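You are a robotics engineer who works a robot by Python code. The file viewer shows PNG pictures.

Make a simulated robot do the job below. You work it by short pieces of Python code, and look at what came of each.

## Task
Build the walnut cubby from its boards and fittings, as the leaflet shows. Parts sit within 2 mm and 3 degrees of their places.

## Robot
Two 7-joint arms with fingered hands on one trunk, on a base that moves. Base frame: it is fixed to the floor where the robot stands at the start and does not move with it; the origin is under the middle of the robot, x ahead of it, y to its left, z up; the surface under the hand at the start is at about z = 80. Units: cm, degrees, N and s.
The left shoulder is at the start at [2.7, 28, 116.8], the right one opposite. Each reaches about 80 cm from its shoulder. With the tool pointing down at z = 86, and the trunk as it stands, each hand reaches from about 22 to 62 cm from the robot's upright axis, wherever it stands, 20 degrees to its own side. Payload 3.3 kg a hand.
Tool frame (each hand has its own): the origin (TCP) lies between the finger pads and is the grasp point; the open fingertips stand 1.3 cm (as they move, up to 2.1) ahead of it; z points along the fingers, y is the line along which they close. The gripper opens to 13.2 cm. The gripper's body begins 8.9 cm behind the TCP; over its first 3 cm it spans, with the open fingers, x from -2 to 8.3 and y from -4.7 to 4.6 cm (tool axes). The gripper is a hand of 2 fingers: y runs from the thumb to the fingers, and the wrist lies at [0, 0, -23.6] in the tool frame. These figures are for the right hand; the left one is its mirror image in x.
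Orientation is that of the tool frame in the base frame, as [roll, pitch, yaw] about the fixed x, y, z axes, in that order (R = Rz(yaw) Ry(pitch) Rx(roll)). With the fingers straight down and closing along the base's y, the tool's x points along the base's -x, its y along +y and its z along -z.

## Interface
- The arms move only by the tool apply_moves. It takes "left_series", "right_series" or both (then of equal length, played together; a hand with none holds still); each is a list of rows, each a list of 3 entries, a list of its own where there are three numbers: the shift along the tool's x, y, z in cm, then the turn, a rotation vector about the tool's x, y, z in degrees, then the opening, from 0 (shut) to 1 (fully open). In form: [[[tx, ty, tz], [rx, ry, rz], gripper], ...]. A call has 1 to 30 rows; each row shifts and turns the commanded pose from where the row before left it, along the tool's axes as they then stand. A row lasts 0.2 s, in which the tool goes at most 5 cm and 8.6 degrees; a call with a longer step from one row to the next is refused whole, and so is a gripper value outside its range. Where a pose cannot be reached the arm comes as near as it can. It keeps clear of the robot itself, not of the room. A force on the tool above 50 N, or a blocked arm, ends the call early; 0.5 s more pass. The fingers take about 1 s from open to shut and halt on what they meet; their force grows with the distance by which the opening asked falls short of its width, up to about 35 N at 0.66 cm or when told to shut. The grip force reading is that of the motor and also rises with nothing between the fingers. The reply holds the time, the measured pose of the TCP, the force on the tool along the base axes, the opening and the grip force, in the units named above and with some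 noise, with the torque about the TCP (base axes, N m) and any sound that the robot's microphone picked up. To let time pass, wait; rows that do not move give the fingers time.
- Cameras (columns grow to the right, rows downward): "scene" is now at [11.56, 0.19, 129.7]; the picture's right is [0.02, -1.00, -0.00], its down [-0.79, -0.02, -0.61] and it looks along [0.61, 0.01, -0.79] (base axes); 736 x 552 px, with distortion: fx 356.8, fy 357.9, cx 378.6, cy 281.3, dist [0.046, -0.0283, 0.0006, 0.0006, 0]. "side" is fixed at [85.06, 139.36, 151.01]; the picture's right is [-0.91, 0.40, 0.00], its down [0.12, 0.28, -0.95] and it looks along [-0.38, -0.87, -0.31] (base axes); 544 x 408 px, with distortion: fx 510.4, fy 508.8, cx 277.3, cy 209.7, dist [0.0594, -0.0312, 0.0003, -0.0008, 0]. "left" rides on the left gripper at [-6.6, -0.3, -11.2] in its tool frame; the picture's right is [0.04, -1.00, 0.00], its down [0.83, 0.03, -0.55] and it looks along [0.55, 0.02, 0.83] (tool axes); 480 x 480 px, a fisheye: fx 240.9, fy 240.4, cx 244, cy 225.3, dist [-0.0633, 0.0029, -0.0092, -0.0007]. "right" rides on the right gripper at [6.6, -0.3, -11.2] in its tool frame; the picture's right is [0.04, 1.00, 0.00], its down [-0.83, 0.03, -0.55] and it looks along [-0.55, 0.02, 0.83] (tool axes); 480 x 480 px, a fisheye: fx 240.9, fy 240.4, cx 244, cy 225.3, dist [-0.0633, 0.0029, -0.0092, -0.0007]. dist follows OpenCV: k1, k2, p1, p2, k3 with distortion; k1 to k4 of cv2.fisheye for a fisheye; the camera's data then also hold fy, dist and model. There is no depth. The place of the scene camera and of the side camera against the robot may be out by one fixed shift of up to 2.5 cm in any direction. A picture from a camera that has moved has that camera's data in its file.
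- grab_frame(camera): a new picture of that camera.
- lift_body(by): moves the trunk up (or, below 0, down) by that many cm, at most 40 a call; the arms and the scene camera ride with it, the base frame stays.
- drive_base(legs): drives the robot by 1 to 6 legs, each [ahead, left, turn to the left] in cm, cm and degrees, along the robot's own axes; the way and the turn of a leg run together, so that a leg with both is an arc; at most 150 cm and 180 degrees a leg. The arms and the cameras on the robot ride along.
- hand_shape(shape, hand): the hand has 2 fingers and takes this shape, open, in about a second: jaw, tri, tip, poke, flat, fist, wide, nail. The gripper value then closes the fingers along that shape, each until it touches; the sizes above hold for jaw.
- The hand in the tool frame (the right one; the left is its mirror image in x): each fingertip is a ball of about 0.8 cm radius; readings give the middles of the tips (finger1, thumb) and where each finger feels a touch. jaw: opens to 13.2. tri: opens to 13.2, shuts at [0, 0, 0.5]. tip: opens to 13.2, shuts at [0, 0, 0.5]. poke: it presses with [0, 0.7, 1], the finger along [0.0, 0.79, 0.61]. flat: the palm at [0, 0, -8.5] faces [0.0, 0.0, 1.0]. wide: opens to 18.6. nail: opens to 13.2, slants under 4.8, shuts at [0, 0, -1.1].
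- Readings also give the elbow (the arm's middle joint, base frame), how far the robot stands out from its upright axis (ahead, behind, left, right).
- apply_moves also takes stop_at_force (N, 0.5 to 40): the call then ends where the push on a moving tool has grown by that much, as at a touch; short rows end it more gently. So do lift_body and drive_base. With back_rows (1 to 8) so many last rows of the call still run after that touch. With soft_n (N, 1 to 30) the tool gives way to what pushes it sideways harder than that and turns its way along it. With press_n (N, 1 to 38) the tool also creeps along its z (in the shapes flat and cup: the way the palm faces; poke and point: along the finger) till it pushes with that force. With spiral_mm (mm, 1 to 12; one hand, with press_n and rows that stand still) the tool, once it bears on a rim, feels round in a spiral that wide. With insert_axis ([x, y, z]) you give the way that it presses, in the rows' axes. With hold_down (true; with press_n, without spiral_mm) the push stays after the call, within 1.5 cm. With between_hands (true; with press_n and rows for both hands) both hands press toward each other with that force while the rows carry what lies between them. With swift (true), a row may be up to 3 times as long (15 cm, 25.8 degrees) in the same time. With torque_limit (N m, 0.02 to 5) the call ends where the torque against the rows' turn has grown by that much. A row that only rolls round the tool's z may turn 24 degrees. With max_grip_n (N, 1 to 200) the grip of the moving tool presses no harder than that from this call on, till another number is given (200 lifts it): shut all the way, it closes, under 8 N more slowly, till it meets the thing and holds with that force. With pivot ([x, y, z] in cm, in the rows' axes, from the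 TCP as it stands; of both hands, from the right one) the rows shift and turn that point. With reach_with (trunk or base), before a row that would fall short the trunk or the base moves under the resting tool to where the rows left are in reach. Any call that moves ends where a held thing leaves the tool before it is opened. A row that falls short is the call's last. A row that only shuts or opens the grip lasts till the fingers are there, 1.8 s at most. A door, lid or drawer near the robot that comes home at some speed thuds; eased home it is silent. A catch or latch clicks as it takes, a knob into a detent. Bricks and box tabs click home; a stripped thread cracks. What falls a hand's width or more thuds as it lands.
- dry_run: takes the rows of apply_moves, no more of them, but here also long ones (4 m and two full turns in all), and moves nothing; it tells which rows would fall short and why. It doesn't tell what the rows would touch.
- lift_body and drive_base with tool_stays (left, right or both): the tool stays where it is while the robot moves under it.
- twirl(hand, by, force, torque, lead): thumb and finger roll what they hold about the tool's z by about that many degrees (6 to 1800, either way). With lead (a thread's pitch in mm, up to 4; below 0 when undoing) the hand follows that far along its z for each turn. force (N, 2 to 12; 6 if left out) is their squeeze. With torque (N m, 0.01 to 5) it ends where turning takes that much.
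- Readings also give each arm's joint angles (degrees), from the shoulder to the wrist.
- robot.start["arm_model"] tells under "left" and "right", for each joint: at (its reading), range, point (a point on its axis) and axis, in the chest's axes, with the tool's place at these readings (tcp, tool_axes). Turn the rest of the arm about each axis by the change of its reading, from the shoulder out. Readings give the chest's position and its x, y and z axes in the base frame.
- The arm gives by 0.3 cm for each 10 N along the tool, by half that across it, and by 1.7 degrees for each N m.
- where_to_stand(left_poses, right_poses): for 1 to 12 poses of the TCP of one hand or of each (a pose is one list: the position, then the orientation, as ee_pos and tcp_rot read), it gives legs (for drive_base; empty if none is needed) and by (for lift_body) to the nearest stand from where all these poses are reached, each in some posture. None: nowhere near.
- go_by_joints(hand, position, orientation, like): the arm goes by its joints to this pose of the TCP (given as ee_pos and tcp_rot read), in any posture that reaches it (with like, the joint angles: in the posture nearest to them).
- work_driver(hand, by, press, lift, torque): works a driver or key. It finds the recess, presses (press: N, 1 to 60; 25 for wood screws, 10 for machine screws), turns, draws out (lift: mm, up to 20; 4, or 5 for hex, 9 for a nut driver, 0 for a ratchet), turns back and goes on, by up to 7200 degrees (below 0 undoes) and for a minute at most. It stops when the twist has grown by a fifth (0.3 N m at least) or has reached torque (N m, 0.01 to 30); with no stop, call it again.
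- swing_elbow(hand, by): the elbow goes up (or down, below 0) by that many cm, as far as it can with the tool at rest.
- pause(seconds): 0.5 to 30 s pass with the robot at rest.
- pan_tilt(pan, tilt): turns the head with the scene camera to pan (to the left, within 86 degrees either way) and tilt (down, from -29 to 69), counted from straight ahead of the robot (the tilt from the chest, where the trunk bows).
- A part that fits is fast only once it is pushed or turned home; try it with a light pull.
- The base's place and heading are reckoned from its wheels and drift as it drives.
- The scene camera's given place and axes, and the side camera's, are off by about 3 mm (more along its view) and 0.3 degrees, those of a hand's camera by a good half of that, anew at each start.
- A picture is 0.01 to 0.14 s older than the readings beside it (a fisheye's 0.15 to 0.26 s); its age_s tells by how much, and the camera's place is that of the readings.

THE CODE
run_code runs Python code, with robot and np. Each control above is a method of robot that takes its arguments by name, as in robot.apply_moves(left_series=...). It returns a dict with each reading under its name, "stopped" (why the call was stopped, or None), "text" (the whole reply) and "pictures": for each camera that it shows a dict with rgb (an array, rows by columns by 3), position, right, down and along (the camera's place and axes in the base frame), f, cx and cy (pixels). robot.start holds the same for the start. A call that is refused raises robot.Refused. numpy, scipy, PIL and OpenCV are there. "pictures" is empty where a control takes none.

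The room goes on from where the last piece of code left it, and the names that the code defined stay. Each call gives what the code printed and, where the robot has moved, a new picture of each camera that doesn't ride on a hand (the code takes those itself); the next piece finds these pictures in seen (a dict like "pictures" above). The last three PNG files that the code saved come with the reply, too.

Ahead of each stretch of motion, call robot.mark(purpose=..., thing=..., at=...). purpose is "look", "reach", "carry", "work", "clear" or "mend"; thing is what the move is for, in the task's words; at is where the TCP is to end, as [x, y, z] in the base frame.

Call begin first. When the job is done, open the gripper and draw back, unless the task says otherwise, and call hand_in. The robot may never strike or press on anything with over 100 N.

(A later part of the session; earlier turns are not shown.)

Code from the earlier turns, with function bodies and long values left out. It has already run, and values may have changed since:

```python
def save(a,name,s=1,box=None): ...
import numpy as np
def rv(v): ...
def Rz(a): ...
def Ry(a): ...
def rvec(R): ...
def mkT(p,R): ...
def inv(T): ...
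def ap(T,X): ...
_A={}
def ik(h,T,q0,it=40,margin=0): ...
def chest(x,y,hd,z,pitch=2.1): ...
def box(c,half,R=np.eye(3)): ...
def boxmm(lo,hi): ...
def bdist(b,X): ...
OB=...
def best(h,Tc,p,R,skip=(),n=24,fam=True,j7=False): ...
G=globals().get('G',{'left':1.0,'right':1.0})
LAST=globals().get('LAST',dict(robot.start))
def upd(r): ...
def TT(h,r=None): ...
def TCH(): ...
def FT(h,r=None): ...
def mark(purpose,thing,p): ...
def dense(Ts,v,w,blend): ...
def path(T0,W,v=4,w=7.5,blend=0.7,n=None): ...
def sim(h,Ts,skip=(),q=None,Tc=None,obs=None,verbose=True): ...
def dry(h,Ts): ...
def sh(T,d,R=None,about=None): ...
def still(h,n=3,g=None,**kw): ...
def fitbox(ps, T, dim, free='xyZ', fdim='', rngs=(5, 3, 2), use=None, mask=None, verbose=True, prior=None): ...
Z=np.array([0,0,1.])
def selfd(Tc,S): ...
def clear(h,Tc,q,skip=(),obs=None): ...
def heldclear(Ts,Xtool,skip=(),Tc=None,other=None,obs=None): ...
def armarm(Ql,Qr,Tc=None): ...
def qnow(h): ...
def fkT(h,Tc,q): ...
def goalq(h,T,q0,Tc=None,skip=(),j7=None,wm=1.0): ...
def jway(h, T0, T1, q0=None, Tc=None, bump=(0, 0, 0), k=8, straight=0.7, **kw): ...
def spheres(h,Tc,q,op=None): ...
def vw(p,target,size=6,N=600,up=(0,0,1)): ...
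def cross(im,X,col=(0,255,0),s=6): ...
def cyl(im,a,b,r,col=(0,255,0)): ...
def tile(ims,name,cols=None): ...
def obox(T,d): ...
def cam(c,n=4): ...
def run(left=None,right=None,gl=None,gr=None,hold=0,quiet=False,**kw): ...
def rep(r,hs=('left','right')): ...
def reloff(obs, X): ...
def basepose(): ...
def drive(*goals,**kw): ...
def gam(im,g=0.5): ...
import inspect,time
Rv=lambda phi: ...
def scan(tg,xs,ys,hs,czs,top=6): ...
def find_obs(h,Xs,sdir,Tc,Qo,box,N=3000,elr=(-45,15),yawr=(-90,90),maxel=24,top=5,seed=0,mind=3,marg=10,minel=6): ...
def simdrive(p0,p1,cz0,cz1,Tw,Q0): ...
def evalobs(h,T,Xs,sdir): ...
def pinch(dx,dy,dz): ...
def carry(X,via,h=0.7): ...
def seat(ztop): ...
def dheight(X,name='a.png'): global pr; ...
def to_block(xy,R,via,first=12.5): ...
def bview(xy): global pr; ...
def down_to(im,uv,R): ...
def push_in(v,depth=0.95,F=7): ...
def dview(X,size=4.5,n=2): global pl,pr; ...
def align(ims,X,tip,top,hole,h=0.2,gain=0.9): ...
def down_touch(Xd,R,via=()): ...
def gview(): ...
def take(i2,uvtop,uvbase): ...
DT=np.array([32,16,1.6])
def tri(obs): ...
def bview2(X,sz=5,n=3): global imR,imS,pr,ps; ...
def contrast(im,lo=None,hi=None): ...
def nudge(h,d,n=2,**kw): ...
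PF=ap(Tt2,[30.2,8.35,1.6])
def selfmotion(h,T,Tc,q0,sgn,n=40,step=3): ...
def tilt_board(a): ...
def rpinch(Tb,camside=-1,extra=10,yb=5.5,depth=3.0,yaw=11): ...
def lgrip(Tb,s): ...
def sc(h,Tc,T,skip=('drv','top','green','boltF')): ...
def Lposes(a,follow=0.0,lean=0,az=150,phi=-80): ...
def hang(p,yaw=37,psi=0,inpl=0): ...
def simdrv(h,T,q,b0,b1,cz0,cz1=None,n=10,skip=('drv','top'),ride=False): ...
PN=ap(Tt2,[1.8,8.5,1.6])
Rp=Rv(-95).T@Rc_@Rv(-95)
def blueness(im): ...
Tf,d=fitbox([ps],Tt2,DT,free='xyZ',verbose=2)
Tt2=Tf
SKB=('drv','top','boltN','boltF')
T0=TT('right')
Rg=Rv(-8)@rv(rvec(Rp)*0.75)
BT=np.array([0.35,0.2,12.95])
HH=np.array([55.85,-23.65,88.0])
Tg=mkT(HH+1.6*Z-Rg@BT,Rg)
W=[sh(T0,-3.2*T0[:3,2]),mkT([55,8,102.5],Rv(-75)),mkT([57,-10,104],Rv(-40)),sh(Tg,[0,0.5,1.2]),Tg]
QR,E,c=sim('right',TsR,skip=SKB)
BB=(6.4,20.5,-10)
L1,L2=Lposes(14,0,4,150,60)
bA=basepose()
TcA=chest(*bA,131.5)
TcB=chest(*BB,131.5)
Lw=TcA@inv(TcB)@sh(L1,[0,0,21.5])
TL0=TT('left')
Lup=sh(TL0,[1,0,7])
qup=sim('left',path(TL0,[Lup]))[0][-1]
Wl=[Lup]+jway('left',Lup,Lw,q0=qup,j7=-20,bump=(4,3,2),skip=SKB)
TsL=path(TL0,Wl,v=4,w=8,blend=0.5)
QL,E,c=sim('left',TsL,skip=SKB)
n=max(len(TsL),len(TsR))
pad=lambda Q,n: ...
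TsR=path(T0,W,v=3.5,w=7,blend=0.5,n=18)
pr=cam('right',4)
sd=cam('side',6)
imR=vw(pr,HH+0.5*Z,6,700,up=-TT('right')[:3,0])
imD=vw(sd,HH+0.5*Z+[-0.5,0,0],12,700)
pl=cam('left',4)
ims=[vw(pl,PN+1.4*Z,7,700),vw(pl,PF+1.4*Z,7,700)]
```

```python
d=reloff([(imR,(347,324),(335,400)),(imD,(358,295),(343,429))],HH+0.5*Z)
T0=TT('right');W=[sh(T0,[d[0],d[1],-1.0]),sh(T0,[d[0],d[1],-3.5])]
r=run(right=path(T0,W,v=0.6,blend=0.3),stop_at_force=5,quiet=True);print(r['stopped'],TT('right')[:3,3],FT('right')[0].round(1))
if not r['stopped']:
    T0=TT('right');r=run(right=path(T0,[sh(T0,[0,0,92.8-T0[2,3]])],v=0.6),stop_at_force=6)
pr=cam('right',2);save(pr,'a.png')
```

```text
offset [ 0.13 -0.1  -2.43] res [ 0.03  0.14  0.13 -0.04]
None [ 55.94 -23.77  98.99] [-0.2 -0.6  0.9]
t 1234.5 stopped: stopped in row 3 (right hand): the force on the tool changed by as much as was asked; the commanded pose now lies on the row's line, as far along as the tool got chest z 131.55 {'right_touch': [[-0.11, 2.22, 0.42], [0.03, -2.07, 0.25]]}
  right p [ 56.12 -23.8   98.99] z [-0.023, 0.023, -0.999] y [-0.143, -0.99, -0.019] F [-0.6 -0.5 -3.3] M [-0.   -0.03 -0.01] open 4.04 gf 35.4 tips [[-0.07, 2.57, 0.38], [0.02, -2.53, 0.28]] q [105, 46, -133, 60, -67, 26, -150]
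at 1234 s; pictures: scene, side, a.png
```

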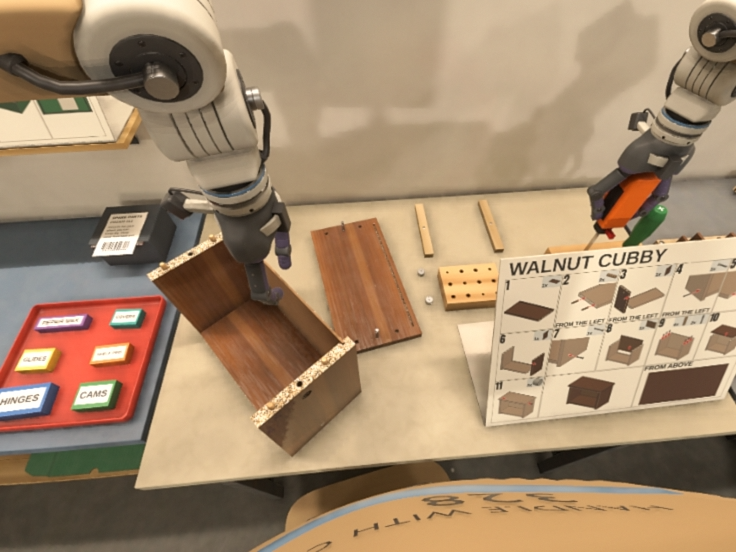

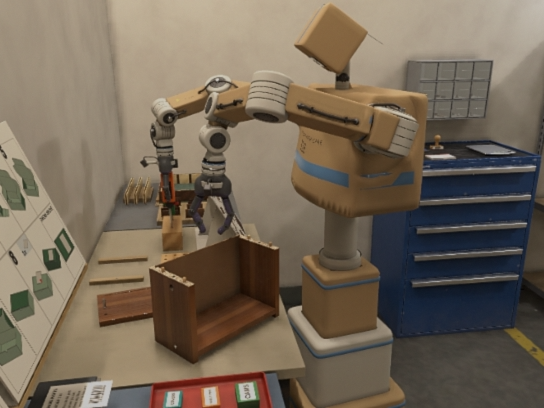

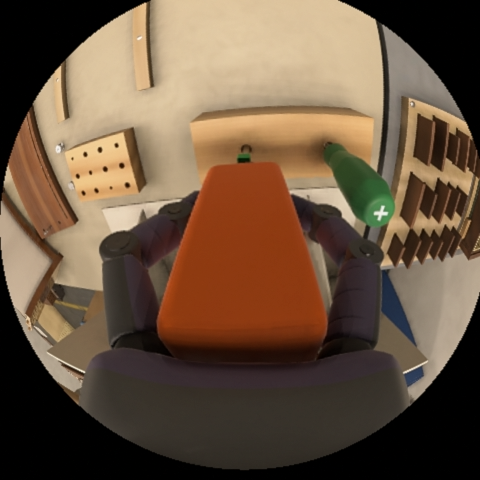

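```python
Xt=ap(TT('right'),BT);print(Xt)
pr=cam('right',6);sd=cam('side',8);ps=cam('scene',6)
imR=vw(pr,Xt,4,700,up=-TT('right')[:3,0]);imD=vw(sd,Xt+[-0.5,0,1],10,700)
cross(imR,Xt,(255,0,0))
tile([contrast(imR),gam(imD,0.7)],'a.png')
```

```text
[ 56.14 -23.75  86.03]
at 1234 s; pictures: a.png
```

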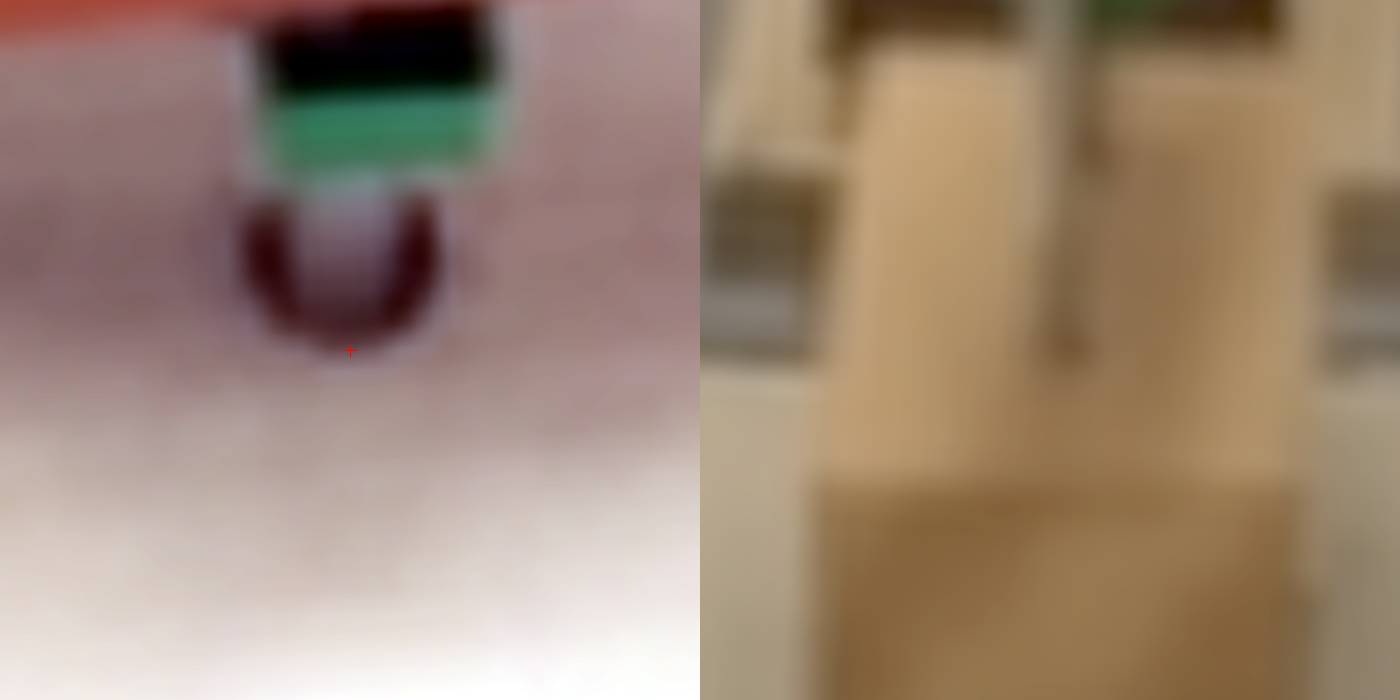

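```python
T0=TT('right');W=[sh(T0,[-0.15,0,0.1]),sh(T0,[-0.36,0.02,0.05]),sh(T0,[-0.36,0.02,-1]),sh(T0,[-0.36,0.02,92.8-T0[2,3]])]
Ts=path(T0,W[:3],v=0.25,blend=0.2);Ts+=path(Ts[-1],W[3:],v=0.55)
r=run(right=Ts,stop_at_force=7)
pr=cam('right',2);save(pr,'a.png')
```

```text
t 1238.9 stopped: stopped in row 19 (right hand): the force on the tool changed by as much as was asked; the commanded pose now lies on the row's line, as far along as the tool got chest z 131.55 {'right_touch': [[-0.05, 2.15, 0.33], [0.1, -2.16, 0.29]]}
  right p [ 55.57 -23.69  93.62] z [-0.02, 0.022, -1.0] y [-0.134, -0.991, -0.019] F [ 0.8  0.6 -1.9] M [ 0.   -0.01  0.03] open 4.04 gf 34.8 tips [[-0.07, 2.57, 0.38], [0.02, -2.53, 0.28]] q [97, 46, -132, 58, -60, 24, -148]
at 1239 s; pictures: scene, side, a.png
```

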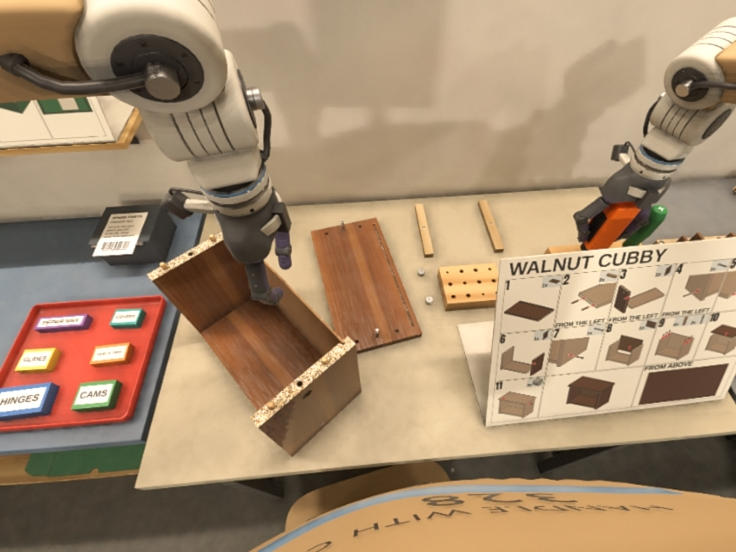

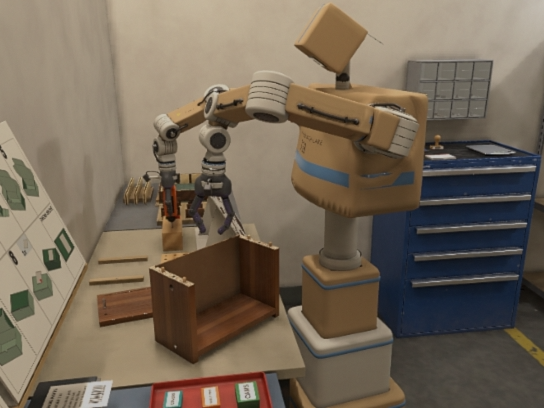

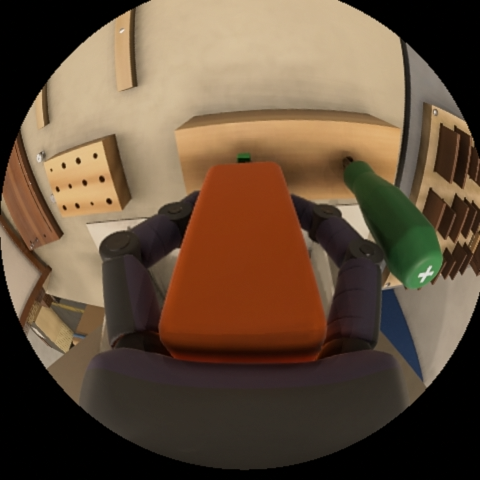

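```python
DRVT=TT('right');exb,eyb=Tt2[:3,0],Tt2[:3,1]
LAST_op=LAST['right_opening']
for bp in (BB,(4,20.5,-10),(4,21.5,-12)):
  TcB=chest(*bp,133)
  print(bp,'L',[int(sc('left',TcB,T,SKB)) for T in Lposes(15,0,4,150,60)])
  for a,extra in ((14,3),(17,2)):
    Tb=tilt_board(a)
    for yaw in (0,6,11):
      for s in (-1,1):
        R1=rpinch(Tb,s,extra=extra,yb=5.8,depth=2.6,yaw=yaw);o=[best('right',TcB,T[:3,3],T[:3,:3],skip=SKB,j7=True) for T in (R1,R1@mkT([0,0,-5],np.eye(3)))]
        print('  ',a,yaw,s,[(int(s_),None if q is None else q.round().astype(int).tolist(),None if i is None else (float(i[0]),i[1])) for s_,q,i in o])
```

```text
(6.4, 20.5, -10) L [12, 17]
   14 0 -1 [(3, [38, -3, -128, 61, 66, -49, -121], (0.8, 'self')), (0, [33, 1, -126, 73, 80, -45, -140], (-0.1, 'self'))]
   14 0 1 [(0, [35, -2, -122, 62, 65, -44, 54], (-0.2, 'Ur')), (0, [31, 2, -123, 73, 79, -43, 38], (-0.2, 'self'))]
   14 6 -1 [(10, [43, 0, -133, 66, 63, -46, -114], (2.7, 'self')), (1, [36, 7, -126, 79, 74, -40, -135], (0.3, 'leaf'))]
   14 6 1 [(4, [30, 5, -106, 69, 56, -28, 46], (1.2, 'Ur')), (6, [32, 9, -118, 80, 70, -35, 40], (1.5, 'self'))]
   14 11 -1 [(11, [40, 6, -123, 69, 57, -34, -119], (2.9, 'leaf')), (-4, [15, 17, -85, 87, 45, -16, -153], (-1.2, 'leaf'))]
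   14 11 1 [(9, [39, 7, -121, 70, 57, -32, 60], (2.4, 'Ur')), (10, [36, 13, -121, 83, 66, -32, 46], (2.6, 'self'))]
   17 0 -1 [(5, [43, -2, -129, 69, 65, -54, -122], (1.5, 'self')), (-1, [36, 2, -125, 80, 81, -49, -145], (-0.3, 'self'))]
   17 0 1 [(-2, [40, -1, -123, 69, 65, -50, 53], (-0.6, 'Ur')), (-1, [36, 2, -125, 80, 81, -49, 35], (-0.3, 'self'))]
   17 6 -1 [(9, [48, 1, -133, 73, 61, -50, -115], (2.5, 'leaf')), (2, [41, 7, -129, 85, 76, -46, -137], (0.6, 'leaf'))]
   17 6 1 [(3, [28, 8, -98, 76, 52, -29, 39], (0.9, 'Ur')), (3, [36, 10, -119, 87, 71, -40, 38], (0.8, 'self'))]
   17 11 -1 [(10, [47, 6, -128, 76, 57, -41, -115], (2.5, 'leaf')), (-3, [34, 16, -112, 91, 60, -32, -140], (-1.0, 'leaf'))]
   17 11 1 [(8, [36, 11, -108, 78, 50, -31, 50], (2.1, 'Ur')), (8, [39, 14, -121, 89, 65, -37, 45], (2.1, 'self'))]
(4, 20.5, -10) L [12, 15]
   14 0 -1 [(7, [43, -5, -131, 58, 59, -51, -111], (1.9, 'self')), (1, [36, 0, -126, 70, 75, -47, -133], (0.4, 'self'))]
   14 0 1 [(0, [37, -3, -121, 58, 59, -43, 60], (-0.2, 'Ur')), (1, [34, 1, -123, 71, 74, -44, 44], (0.3, 'self'))]
   14 6 -1 [(10, [42, 1, -124, 63, 56, -40, -115], (2.7, 'leaf')), (1, [15, 10, -83, 82, 48, -18, -155], (0.3, 'leaf'))]
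   14 6 1 [(4, [33, 4, -106, 64, 52, -28, 51], (1.2, 'Ur')), (7, [35, 8, -118, 77, 66, -36, 46], (1.9, 'self'))]
   14 11 -1 [(11, [48, 2, -134, 65, 55, -40, -105], (2.9, 'leaf')), (-4, [37, 13, -117, 80, 60, -31, -131], (-1.2, 'leaf'))]
   14 11 1 [(9, [35, 7, -107, 67, 48, -25, 55], (2.4, 'Ur')), (12, [39, 12, -121, 80, 62, -33, 52], (3.2, 'self'))]
   17 0 -1 [(11, [48, -3, -131, 66, 57, -56, -111], (2.9, 'self')), (1, [40, 1, -126, 77, 75, -52, -137], (0.3, 'self'))]
   17 0 1 [(-2, [27, 1, -94, 67, 53, -31, 37], (-0.6, 'Ur')), (1, [39, 2, -125, 77, 75, -51, 42], (0.3, 'self'))]
   17 6 -1 [(9, [50, 1, -133, 70, 54, -50, -107], (2.5, 'leaf')), (2, [46, 5, -132, 82, 70, -50, -127], (0.6, 'leaf'))]
   17 6 1 [(3, [42, 4, -117, 70, 53, -40, 59], (0.9, 'Ur')), (6, [39, 9, -119, 84, 66, -42, 44], (1.6, 'self'))]
   17 11 -1 [(10, [47, 7, -123, 72, 50, -38, -113], (2.5, 'leaf')), (-3, [45, 12, -125, 86, 62, -40, -126], (-1.0, 'leaf'))]
   17 11 1 [(8, [30, 10, -93, 75, 40, -24, 44], (2.1, 'Ur')), (11, [43, 13, -122, 86, 61, -39, 52], (3.0, 'self'))]
(4, 21.5, -12) L [12, 16]
   14 0 -1 [(9, [44, -4, -132, 59, 57, -50, -109], (2.3, 'self')), (3, [38, 1, -128, 71, 73, -47, -131], (0.8, 'self'))]
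   14 0 1 [(0, [31, -1, -107, 59, 56, -32, 49], (-0.2, 'Ur')), (2, [35, 2, -122, 72, 71, -42, 45], (0.6, 'self'))]
   14 6 -1 [(10, [42, 1, -124, 63, 54, -38, -114], (2.7, 'leaf')), (1, [44, 4, -134, 76, 69, -45, -123], (0.3, 'leaf'))]
   14 6 1 [(4, [38, 3, -116, 63, 53, -33, 60], (1.2, 'Ur')), (8, [37, 9, -119, 77, 64, -36, 48], (2.2, 'self'))]
   14 11 -1 [(11, [44, 5, -124, 65, 51, -32, -111], (2.9, 'leaf')), (-4, [43, 11, -126, 79, 61, -34, -124], (-1.2, 'leaf'))]
   14 11 1 [(9, [28, 8, -92, 68, 40, -16, 45], (2.4, 'Ur')), (14, [41, 12, -122, 80, 60, -32, 54], (3.6, 'self'))]
   17 0 -1 [(11, [48, -3, -131, 66, 55, -54, -110], (3.0, 'leaf')), (2, [43, 1, -129, 78, 73, -53, -133], (0.7, 'self'))]
   17 0 1 [(-2, [34, 1, -105, 67, 54, -37, 47], (-0.6, 'Ur')), (1, [39, 3, -123, 78, 72, -49, 43], (0.5, 'self'))]
   17 6 -1 [(9, [46, 3, -124, 70, 52, -42, -114], (2.5, 'leaf')), (2, [35, 12, -110, 85, 59, -36, -139], (0.6, 'leaf'))]
   17 6 1 [(3, [37, 6, -107, 71, 48, -33, 52], (0.9, 'Ur')), (8, [41, 10, -120, 84, 63, -41, 47], (2.0, 'self'))]
   17 11 -1 [(10, [44, 8, -117, 72, 47, -33, -117], (2.5, 'leaf')), (-3, [42, 15, -118, 87, 56, -35, -129], (-1.0, 'leaf'))]
   17 11 1 [(8, [40, 9, -108, 73, 44, -29, 57], (2.1, 'Ur')), (13, [45, 13, -123, 86, 58, -38, 54], (3.4, 'self'))]
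at 1239 s; pictures: none, as the robot has not moved
```

```python
BB=(4.5,21.5,-12);ATILT=15;Tb=tilt_board(ATILT)
R1=rpinch(Tb,1,extra=2,yb=5.7,depth=2.6,yaw=12);R0p=R1@mkT([0,0,-5.2],np.eye(3))
T0=TT('right');Tup=sh(T0,[0,0,12.5]);qup=sim('right',path(T0,[Tup]),skip=SKB+('green',))[0][-1]
FP=np.array([[0,3.7,0.6],[0,-3.7,0.6],[0,0,1]])
OB['drv']=boxmm([53.4,-25.9,86],[58,-21.4,102.5]);OB['holder']=boxmm([52,-37,80],[60,-18.6,86.4])
def via_orient(h,T0,T1,q0,P,fs,j7,**kw):
    Tc=TCH();q1=goalq(h,T1,q0,Tc,j7=j7,**kw);W=fkT(h,Tc,q0+np.array(fs)[:,None]*(q1-q0))
    for T,p in zip(W,P): T[:3,3]=p
    return W+[T1],q1
cands=[]
for P,fs in [([(57,-14,108),(56,-3,108),(54,7,105),(51,12.5,99),(47,14,93)],[0.1,0.25,0.45,0.65,0.85]),
             ([(58,-14,108),(58,-3,108),(56,8,105),(52,14,100),(47,14.5,94)],[0.1,0.22,0.38,0.58,0.82]),
             ([(57,-14,108),(56,-2,107),(54,10,104),(51,15,100),(47,15,95)],[0.08,0.18,0.32,0.55,0.8]),
             ([(57,-14,109),(57,-2,111),(56,8,110),(53,14,104),(48,15,96)],[0.12,0.3,0.5,0.7,0.88])]:
    W,q1=via_orient('right',Tup,R0p,qup,P,fs,50,skip=SKB)
    Ts=path(T0,[Tup]+W,v=4,w=8.2,blend=0.4);Q,E,c=sim('right',Ts[4:],q=qup,skip=('top',));heldclear(Ts[4:],FP);armarm(qnow('left')[None].repeat(len(Q),0),Q);print(dry('right',Ts).split('\n')[0][:100]);cands.append((Ts,Q,c))
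    print(c.round(1)[::2])
print(q1)
```

```text
sim right n 5 err 0.0@2 clear 8.6 leaf@0 margin 7 j5@4 qend [ 115.   45. -135.   59.  -77.   30. -153.]
sim right n 32 err 0.0@0 clear -4.2 leaf@18 margin 7 j5@0 qend [ -1.  25. -74. 102.  57. -15.  17.]
held {'drv': (3.7, 0), 'top': (5.1, 31), 'boltN': (5.2, 31)}
arm-arm 19.1@22
every row is in reach
[ 7.3  8.9  9.4  7.1  5.   3.5  2.1 -0.3 -3.4 -4.2 -3.5 -2.4 -2.8  0.3  2.2  1.9]
sim right n 33 err 0.0@0 clear -4.2 leaf@19 margin 7 j5@0 qend [ -4.  24. -69. 102.  53. -14.  16.]
held {'drv': (3.7, 0), 'top': (5.1, 32), 'boltN': (5.2, 32)}
arm-arm 18.5@21
every row is in reach
[ 7.3  8.8 11.6  9.1  6.7  5.6  2.8  0.8 -2.6 -3.9 -3.7 -2.5 -2.6 -0.6  1.7  2.5  1.4]
sim right n 34 err 0.0@0 clear -4.3 leaf@18 margin 7 j5@0 qend [ -2.  24. -72. 102.  55. -14.  17.]
held {'drv': (3.7, 0), 'top': (5.1, 33), 'boltN': (5.2, 33)}
arm-arm 17.3@9
every row is in reach
[ 7.4  8.9 10.1  7.5  5.5  4.9  2.5  1.1 -1.6 -4.3 -3.5 -2.5 -1.5 -1.5  1.2  2.5  1.8]
sim right n 32 err 0.0@0 clear -2.7 leaf@19 margin 7 j5@1 qend [  0.  25. -75. 102.  58. -16.  18.]
held {'drv': (4.0, 0), 'top': (5.1, 31), 'boltN': (5.2, 31)}
arm-arm 15.2@20
every row is in reach
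[ 7.6  9.7 11.2  9.9  8.4  7.1  6.2  5.1  2.5 -0.9 -2.7 -1.6 -0.4  1.   2.5  1.8]
[  5.09  25.69 -82.86 100.71  63.27 -18.1   20.48]
at 1239 s; pictures: scene, side
```

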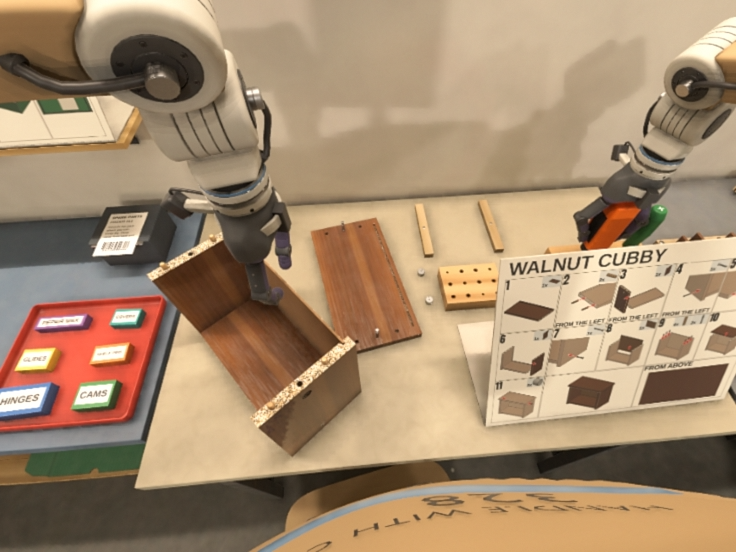

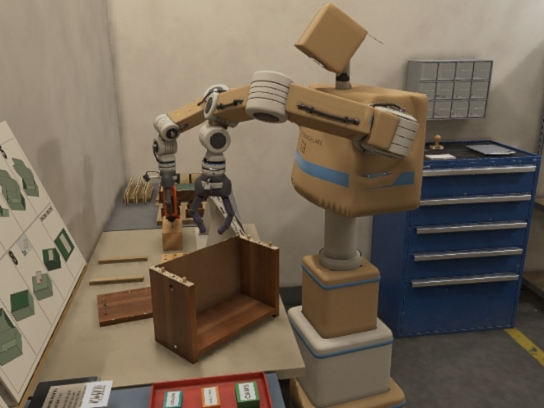

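```python
def Rapr(az,pitch,roll):
    # tool z toward azimuth az, pitched down; roll 0: tool x up/forward (right camera on top)
    return Rz(az)@Ry(pitch)@np.array([[0,0,1],[0,-1,0],[1,0,0.]])@Rz(roll)
def apr(R,az=None,near=0):
    z=R[:,2];pitch=np.degrees(np.arcsin(-z[2]));az=np.degrees(np.arctan2(z[1],z[0])) if az is None else az
    M=Rapr(az,pitch,0).T@R;ro=np.degrees(np.arctan2(M[1,0],M[0,0]));return np.array([az,pitch,(ro-near+180)%360-180+near])
def fastsim(h,Ts,q,Tc):
    Q=[];E=[];Ti=inv(Tc)
    for T in Ts:
        qq,e,P=ik(h,Ti@T,q,8,margin=3);q=qq[0];Q.append(q);E.append(e[0])
    return np.array(Q),np.array(E)
def optpath(h,T0,V,T1,q0=None,Tc=None,skip=(),held=None,heldskip=None,other=None,iters=250,sig=(2,2,2,6,6,8),want=3.5,seed=0,wl=0.12,extra=None):
    Tc=TCH() if Tc is None else Tc;q0=qnow(h) if q0 is None else q0;rs=np.random.RandomState(seed);A=_A[h];V=np.array(V,float)
    heldskip=skip if heldskip is None else heldskip
    if other is not None: So,ro=spheres('left' if h=='right' else 'right',Tc,other[None])
    def mk(V): return [mkT(v[:3],Rapr(*v[3:])) for v in V]+[T1]
    def cost(V,verbose=False):
        Ts=path(T0,mk(V),v=5,w=11,blend=0.4);L=dense([T0]+mk(V),4,8,0)[2][-1];Q,E=fastsim(h,Ts,q0,Tc);c,w=clear(h,Tc,Q,skip);m=np.minimum(Q-A['lo'],A['hi']-Q).min(1)
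        if held is not None:
            X=np.stack([ap(T,held) for T in Ts]);ch=np.min([bdist(OB[k],X).min(1) for k in OB if k not in heldskip]+[selfd(Tc,X).min(1)],0)-0.8;c=np.minimum(c,ch)
            if other is not None: c=np.minimum(c,(np.linalg.norm(X[:,:,None]-So[:,None],axis=-1)-ro).min((1,2)))
        if other is not None:
            S,rad=spheres(h,Tc,Q);c=np.minimum(c,(np.linalg.norm(S[:,:,None]-So[:,None],axis=-1)-rad[:,None]-ro).min((1,2)))
        J=(np.maximum(want-c,0)**2).sum()*0.5+5*E.sum()+(np.maximum(10-m,0)**2).sum()*0.01+wl*L+0.03*np.linalg.norm(np.diff([T[:3,3] for T in Ts],axis=0),axis=1).sum()+(extra(Ts,Q) if extra else 0)
        if verbose: print('cost %.2f rows %.0f minclear %.1f err %.1f margin %.0f'%(J,L,c.min(),E.max(),m.min()),Q[-1].round())
        return J
    Jb=cost(V,True);s=1.0
    for i in range(iters):
        D=rs.randn(*V.shape)*sig*s*(rs.rand(len(V),1)<0.6)*(rs.rand(*V.shape)<0.6)
        for sg in (1,-1):
            J=cost(V+sg*D)
            if J<Jb: Jb=J;V=V+sg*D;break
        s=max(0.3,1-i/iters)
    cost(V,True);print(V.round(1).tolist());return mk(V),V
print(apr(Tup[:3,:3],az=0),apr(R0p[:3,:3],near=180))
t0=time.time()
V0=[[58,-8,108,10,85,70],[55,12,104,5,70,165],[51,15,93,8,35,250]]
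W,V=optpath('right',Tup,V0,R0p,q0=qup,skip=(),held=FP,other=qnow('left'),iters=150);print(time.time()-t0)
```

```text
[ 0.  88.3  7.7] [ 22.18  16.66 273.65]
cost 63.16 rows 34 minclear -1.1 err 2.7 margin 3 [  66.    0. -144.  107.  -30. -108.  169.]
cost 45.11 rows 36 minclear -1.1 err 2.7 margin 3 [  66.    0. -144.  107.  -30. -108.  169.]
[[57.6, -2.7, 116.3, 5.6, 54.7, 53.8], [57.1, 16.5, 103.5, 13.0, 46.5, 194.7], [54.2, 12.4, 90.9, -1.4, 22.6, 262.3]]
36.88086271286011
at 1239 s; pictures: none, as the robot has not moved
```

```python
Wc,q1=via_orient('right',Tup,R0p,qup,[(57,-6,111),(56,9,110),(53,15,103),(48,15,95)],[0.25,0.5,0.7,0.88],50,skip=SKB)
V0=[];near=30
for T in Wc[:-1]:
    v=apr(T[:3,:3],near=near);near=v[2]+50;V0.append(np.r_[T[:3,3],v])
print(np.round(V0,0))
t0=time.time()
post=lambda Ts,Q: 0.002*(np.maximum(np.abs(Q[-1]-q1)-25,0)**2).sum()
W,V=optpath('right',Tup,V0,R0p,q0=qup,skip=(),held=FP,other=qnow('left'),iters=260,extra=post,want=3.2);print(time.time()-t0)
```

```text
[[ 57.  -6. 111.  72.  72.  97.]
 [ 56.   9. 110.  76.  41. 144.]
 [ 53.  15. 103.  64.  19. 191.]
 [ 48.  15.  95.  41.  12. 241.]]
cost 100.25 rows 31 minclear -3.6 err 0.0 margin 7 [ -1.  24. -73. 102.  56. -15.  17.]
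cost 6.80 rows 32 minclear 2.4 err 0.0 margin 8 [ 15.  26. -98.  99.  74. -24.  25.]
[[60.5, -11.4, 111.1, 57.9, 69.4, 85.2], [54.8, 11.3, 111.5, 49.2, 51.5, 119.1], [53.0, 21.9, 104.6, 34.5, 26.5, 172.5], [45.3, 18.7, 95.8, 38.2, -1.3, 235.6]]
48.67955017089844
at 1239 s; pictures: none, as the robot has not moved
```

```python
T0=TT('right');Ts=path(T0,[Tup]+W,v=4,w=8.2,blend=0.4);Q,E,c=sim('right',Ts,skip=('drv','green'));heldclear(Ts[5:],FP);armarm(qnow('left')[None].repeat(len(Q),0),Q);t=dry('right',Ts).split('\n')[0];print(t)
cc,ww=clear('right',TCH(),Q)
for i in range(4,len(Ts),2): print(i,Ts[i][:3,3].round(1),Q[i].round(),cc[i].round(1),ww[i])
if 'short' not in t:
    mark("clear","electric driver",Tup[:3,3])
    r=still('right',2,g=0.43,quiet=True)
    mark("reach","top board's near end",R0p[:3,3])
    NS=19;r=run(right=Ts[:NS],gr=0.43);print('plan',Q[NS-1].round())
    Q2,E,c=sim('right',Ts[NS:])
```

```text
sim right n 37 err 0.0@2 clear 2.4 self@36 margin 8 j5@4 qend [ 15.  26. -99.  99.  74. -24.  25.]
held {'drv': (5.4, 0), 'top': (5.1, 31), 'boltN': (5.0, 29)}
arm-arm 6.1@21
every row is in reach
4 [ 57.  -20.  107.6] [ 116.   46. -129.   62.  -76.   30. -144.] 7.6 drv
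6 [ 59.7 -13.2 110.3] [ 115.   49. -117.   69.  -72.   27. -124.] 9.5 drv
8 [ 59.1  -5.8 111.2] [ 111.   53. -105.   86.  -67.   18.  -97.] 12.0 leaf
10 [ 57.2   1.8 111.3] [105.  53. -98. 102. -61.   8. -68.] 9.4 leaf
12 [ 55.3   9.3 111.5] [102.  48. -95. 113. -56.  -6. -41.] 7.8 leaf
14 [ 54.5  13.1 110.3] [ 96.  46. -94. 118. -50. -19. -24.] 9.3 leaf
16 [ 54.1  15.6 108.7] [ 88.  45. -93. 121. -42. -32. -14.] 5.7 leaf
18 [ 53.7  18.1 107. ] [ 78.  42. -94. 123. -30. -46.  -9.] 3.2 leaf
20 [ 53.2  20.6 105.4] [ 68.  37. -95. 121.  -8. -58. -15.] 6.3 leaf
22 [ 52.1  21.5 103.6] [  61.   33. -106.  119.   32.  -57.  -32.] 5.9 leaf
24 [ 50.3  20.7 101.5] [  52.   34. -110.  116.   50.  -43.  -33.] 4.6 self
26 [48.5 20.  99.4] [  42.   33. -111.  110.   59.  -28.  -24.] 3.0 self
28 [46.7 19.2 97.4] [  33.   31. -110.  101.   66.  -15.  -11.] 3.1 sup1
30 [45.2 18.2 95.3] [  25.   27. -108.   92.   71.   -7.    3.] 3.3 leaf
32 [44.7 16.6 93.3] [  20.   26. -104.   94.   74.  -13.   11.] 3.8 self
34 [44.1 15.  91.3] [  17.   25. -101.   96.   74.  -19.   19.] 2.9 self
36 [43.8 13.9 90. ] [ 15.  26. -99.  99.  74. -24.  25.] 2.4 self
t 1244.3 stopped: None chest z 131.58 {}
  right p [ 53.72  18.17 107.09] z [0.616, 0.554, -0.56] y [-0.783, 0.51, -0.357] F [0.3 0.6 0.9] M [-0.01  0.05  0.04] open 5.73 gf 0.1 tips [[-0.04, 3.67, 0.54], [0.01, -3.62, 0.44]] q [80, 42, -95, 124, -31, -47, -7]
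plan [ 78.  42. -94. 123. -30. -46.  -9.]
sim right n 18 err 0.0@2 clear 2.4 self@17 margin 9 j5@15 qend [ 15.  26. -99.  99.  75. -24.  26.]
at 1244 s; pictures: scene, side
```

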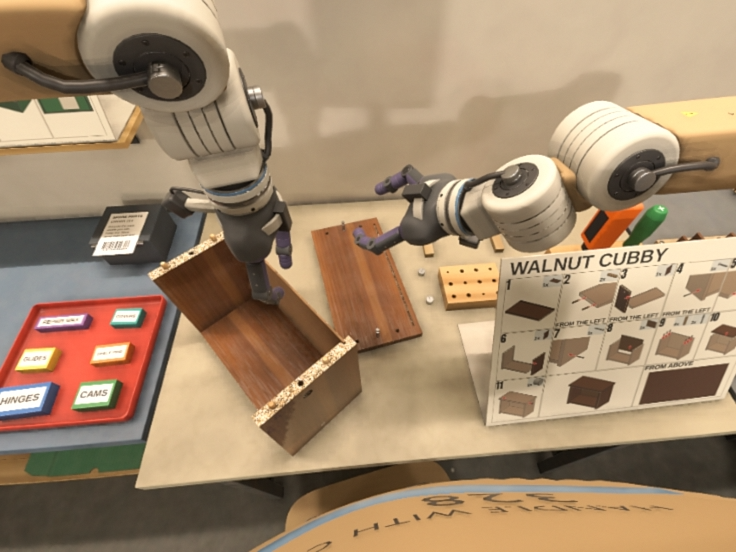

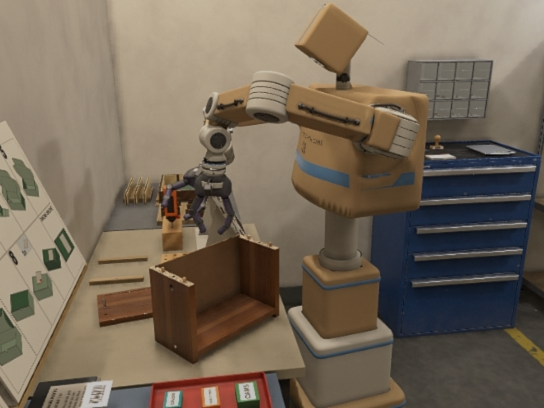

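```python
Ts2=path(TT('right'),W[2:],v=3.5,w=7,blend=0.4);Q2,E,c=sim('right',Ts2);heldclear(Ts2,FP);armarm(qnow('left')[None].repeat(len(Q2),0),Q2);t=dry('right',Ts2).split('\n')[0];print(t)
if 'short' not in t and c.min()>2:
    r=run(right=Ts2,gr=0.36,hold=1)
    simdrv('right',TT('right'),qnow('right'),basepose(),BB,131.5,skip=('top',))
    simdrv('left',TT('left'),qnow('left'),basepose(),BB,131.5,skip=('top',),ride=True)
    print((chest(*BB,131.5)@inv(TCH())@TT('left'))[:3,3])
    pr=cam('right',2);save(pr,'a.png')
```

```text
sim right n 22 err 0.0@1 clear 2.4 self@21 margin 9 j5@19 qend [ 16.  26. -99.  99.  75. -24.  26.]
held {'top': (5.1, 21), 'boltN': (5.0, 19)}
arm-arm 6.1@3
every row is in reach
t 1249.8 stopped: None chest z 131.66 {}
  right p [43.87 13.92 89.97] z [0.886, 0.366, -0.285] y [0.287, 0.05, 0.957] F [ 0.3 -0.5  0.4] M [ 0.04 -0.    0.02] open 4.63 gf 0.1 tips [[0.03, 3.17, 0.51], [0.08, -3.2, 0.51]] q [9, 27, -90, 100, 68, -20, 23]
drv right err 0.0 clear (2.1, 'self') margin 15 j5@0 [ 24.  19. -91.  90.  43. -21.  34.]
drv left err 0.0 clear (6.9, 'Uback') margin 13 j5@0 [ 110.   -3. -108.   84.  -71.   17.  -23.]
[ 44.5   18.11 104.27]
at 1250 s; pictures: scene, side, a.png
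```

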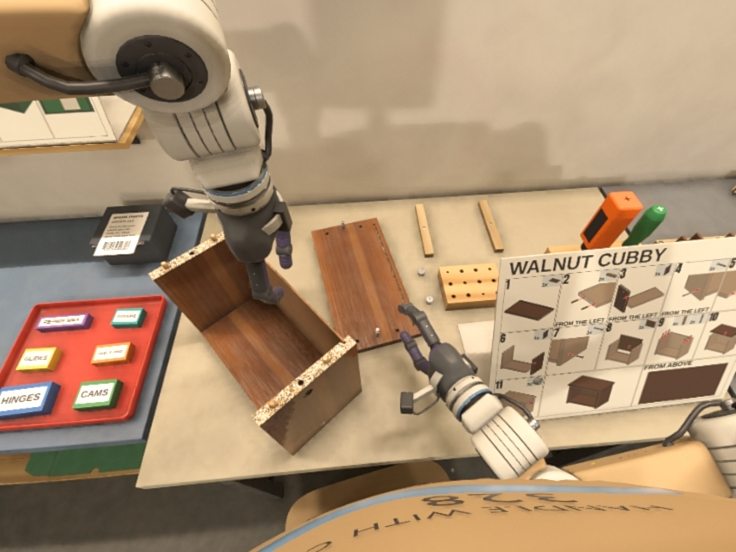

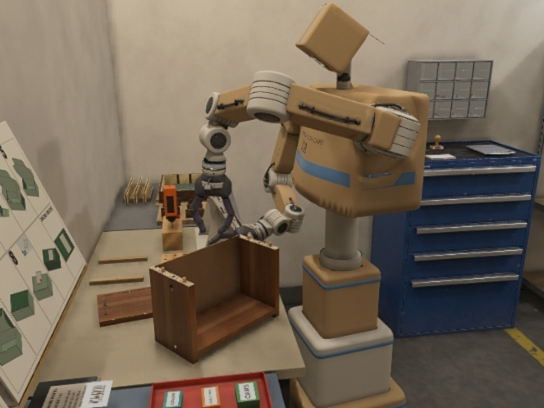

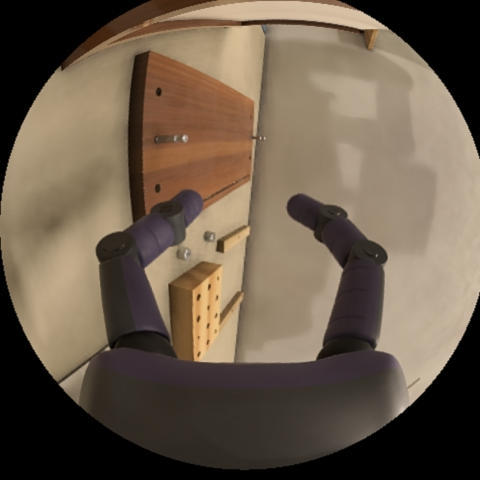

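```python
print(np.round(basepose(),2),TT('right')[:3,3].round(2),TT('left')[:3,3].round(2),G,LAST['clock'])
pr=cam('right',6)
ims=[vw(pr,PN+1.4*Z,6,700),vw(pr,PF+1.4*Z,6,700)]
for im,P in zip(ims,(PN,PF)): cyl(im,P+[0,1.0,0],P+[0,1.0,2.75],0.3)
tile([gam(im,0.7) for im in ims],'a.png')
```

```text
[ 6.38 21.    8.  ] [43.87 13.92 89.97] [ 44.93  31.18 105.56] {'left': 0.22, 'right': 0.36} 1249.8
at 1250 s; pictures: a.png
```

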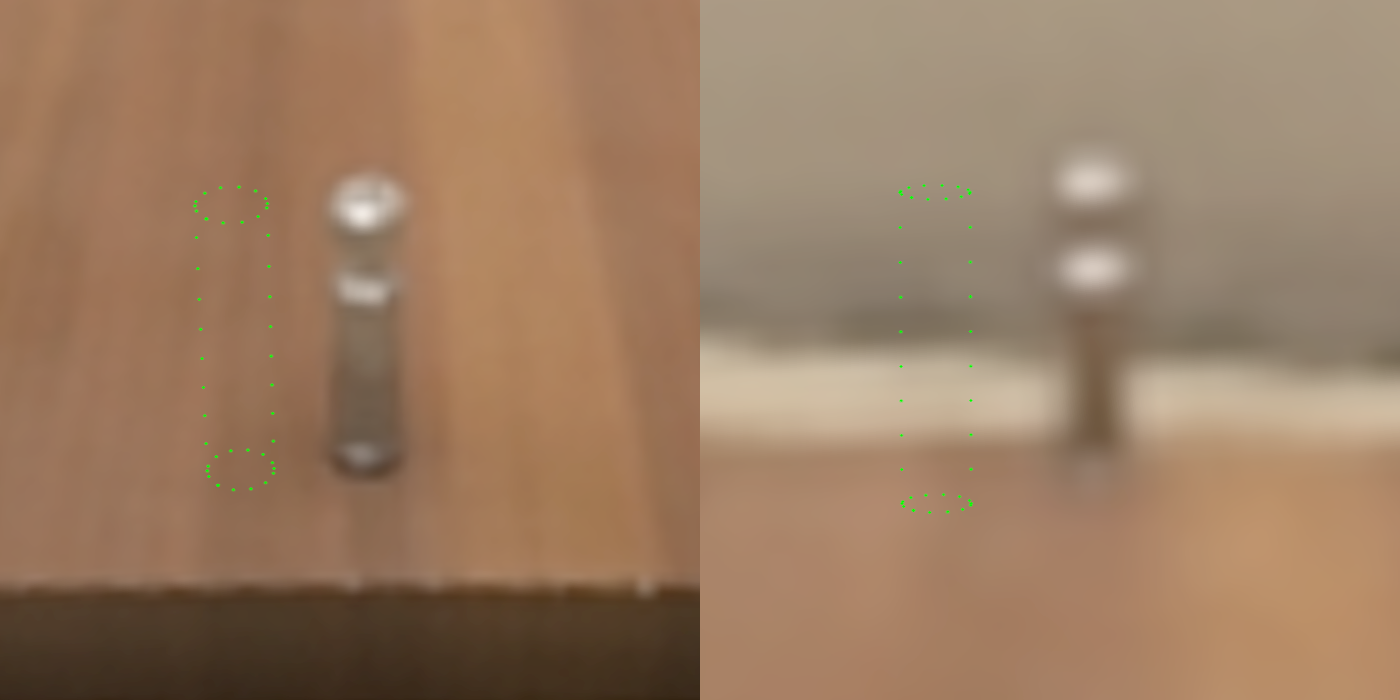

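```python
mark("reach","near bolt of the top board",PN+22*Z)
r=drive(BB,tool_stays='right');r=upd(robot.pan_tilt(pan=12,tilt=58));rep(r)
ps=cam('scene',4);pl=cam('left',4);pr=cam('right',4)
Tf,d=fitbox([ps],Tt2,DT,free='xyZ',verbose=2)
ims=[vw(pl,PN+1.4*Z,7,700),vw(pr,PN+1.4*Z,6,700)]
for im in ims: cyl(im,PN,PN+2.75*Z,0.3)
tile([gam(im,0.7) for im in ims],'a.png')
```

```text
base [  4.46  21.38 -11.8 ] None None
t 1254.4 stopped: None chest z 131.51 {}
  left p [ 44.17  17.88 105.59] z [0.061, -0.038, -0.997] y [-0.847, 0.527, -0.071] F [-0.9 -0.3  0.2] M [ 0.02 -0.03  0.02] open 2.88 gf 0.1 tips [[0.06, 2.11, 0.52], [0.01, -2.34, 0.57]] q [110, -3, -108, 84, -71, 17, -22]
  right p [43.82 13.89 90.  ] z [0.887, 0.366, -0.282] y [0.284, 0.049, 0.958] F [-0.1 -0.4 -0.2] M [-0.01  0.02  0.  ] open 4.63 gf 0.0 tips [[0.03, 3.17, 0.51], [0.08, -3.2, 0.51]] q [23, 19, -90, 89, 42, -20, 34]
fit c [60.36 20.33 80.8 ] o [45.9   9.79 80.  ] rpy [0.   0.   9.54] dim [32.  16.   1.6] n 113 mad 0.19
    scene [(1, 30, -0.01), (2, 41, 0.03), (4, 22, -0.15), (7, 17, 0.3)]
at 1254 s; pictures: scene, side, a.png
```

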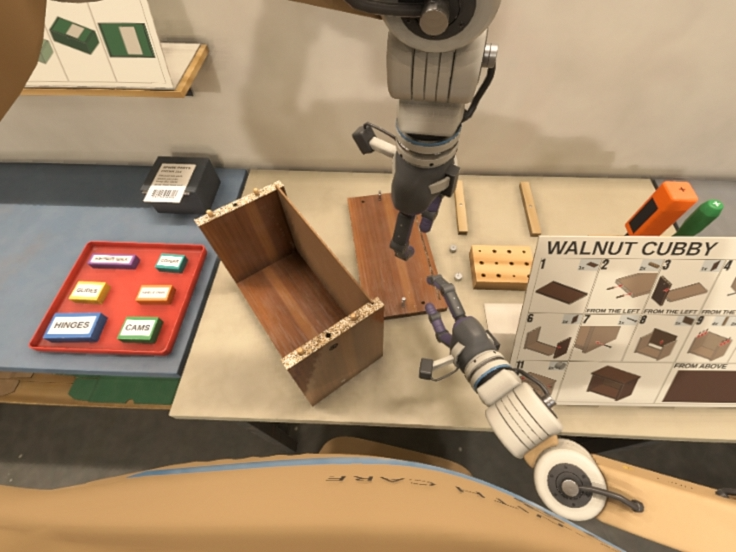

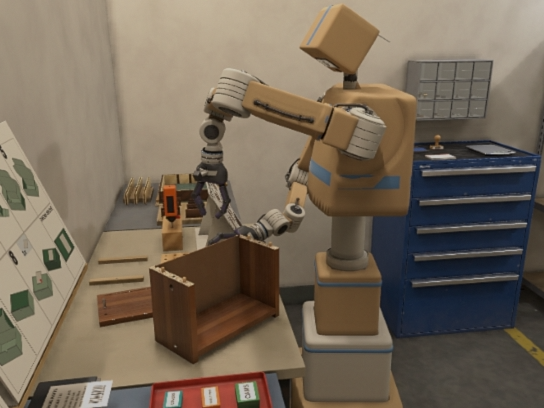

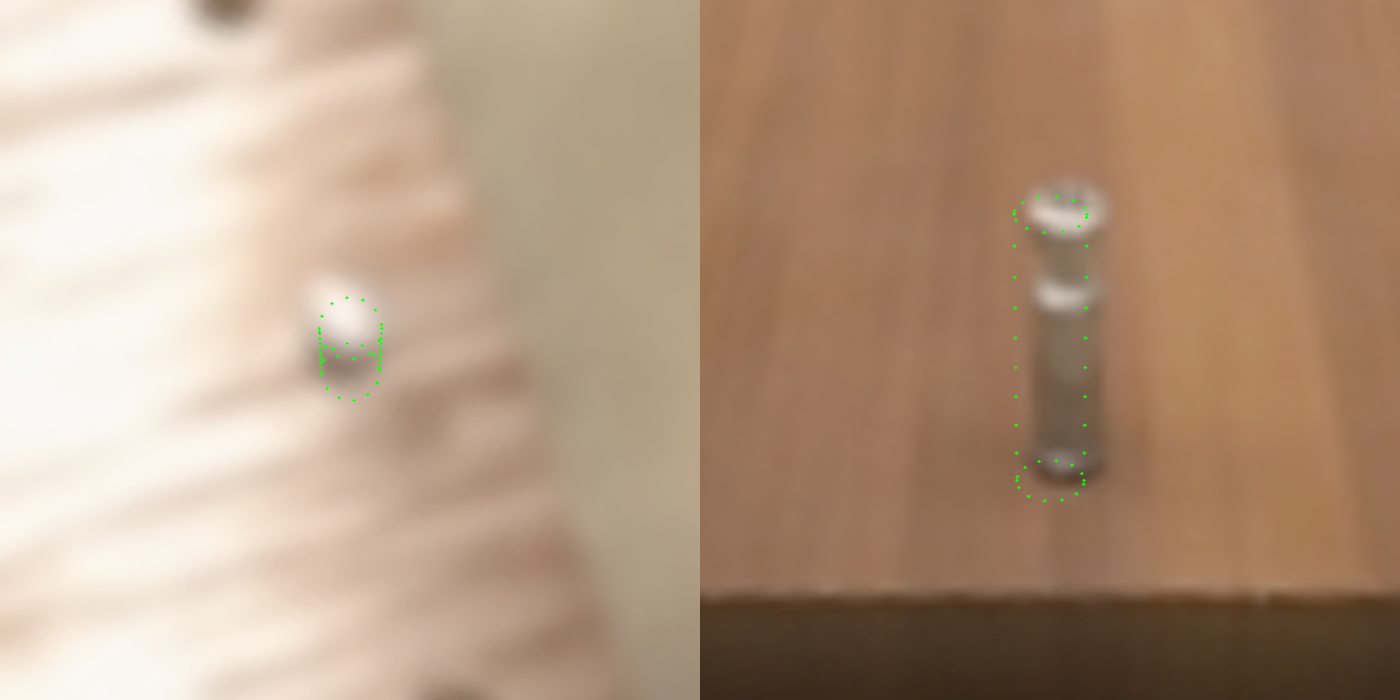

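```python
XN=tri([(ims[0],(342,312)),(ims[1],(368,208))]);PN2=np.array([XN[0],XN[1],81.6]);print(PN2-PN)
T0=TT('left');RL=T0[:3,:3];L1=mkT(PN2+2.15*Z-0.45*RL[:,2],RL)
Ts=path(T0,[sh(L1,[-0.1,0,6]),L1],v=3,blend=0.5);Q,E,c=sim('left',Ts,skip=SKB);armarm(Q,qnow('right')[None].repeat(len(Q),0));t=dry('left',Ts).split('\n')[0];print(t)
fr=ap(TT('right'),np.array([[0,3.2,0.5],[0,4.4,-1.5],[0,5.4,-4.2]]));S,rad=spheres('left',TCH(),Q);print('finger clr',(np.linalg.norm(S[:,:,None]-fr,axis=-1)-rad[:,None]-1).min())
if 'short' not in t:
    mark("reach","near bolt of the top board",L1[:3,3]);r=run(left=Ts,hold=2)
    pl=cam('left',3);pr=cam('right',3)
    ims=[vw(pl,PN2+2*Z,6,700,up=TT('left')[:3,0]),vw(pr,PN2+2*Z,7,700)]
    for im in ims: cyl(im,PN2,PN2+2.75*Z,0.3);cross(im,ap(TT('left'),[0,0,0.45]),(255,0,0))
    tile([gam(im,0.7) for im in ims],'a.png')
```

```text
tri [46.36 18.23 84.39] res [0.01, 0.01]
[ 0.06 -0.15  0.  ]
sim left n 9 err 0.0@7 clear 2.5 Ur@3 margin 12 j2@8 qend [  81.  -11. -128.   55.  -52.    8.  -36.]
arm-arm 3.6@7
every row is in reach
finger clr 1.1709325508851567
t 1256.7 stopped: None chest z 131.51 {'left_mean force': [0.71, -0.42, -0.43], 'right_mean force': [0.57, -0.27, -0.11]}
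  left p [46.31 18.27 84.18] z [0.058, -0.036, -0.998] y [-0.845, 0.53, -0.068] F [-0.  -0.3  0.1] M [-0.01 -0.01 -0.03] open 2.88 gf 0.2 tips [[0.06, 2.11, 0.52], [0.01, -2.34, 0.57]] q [81, -11, -126, 57, -53, 6, -36]
at 1257 s; pictures: scene, side, a.png
```

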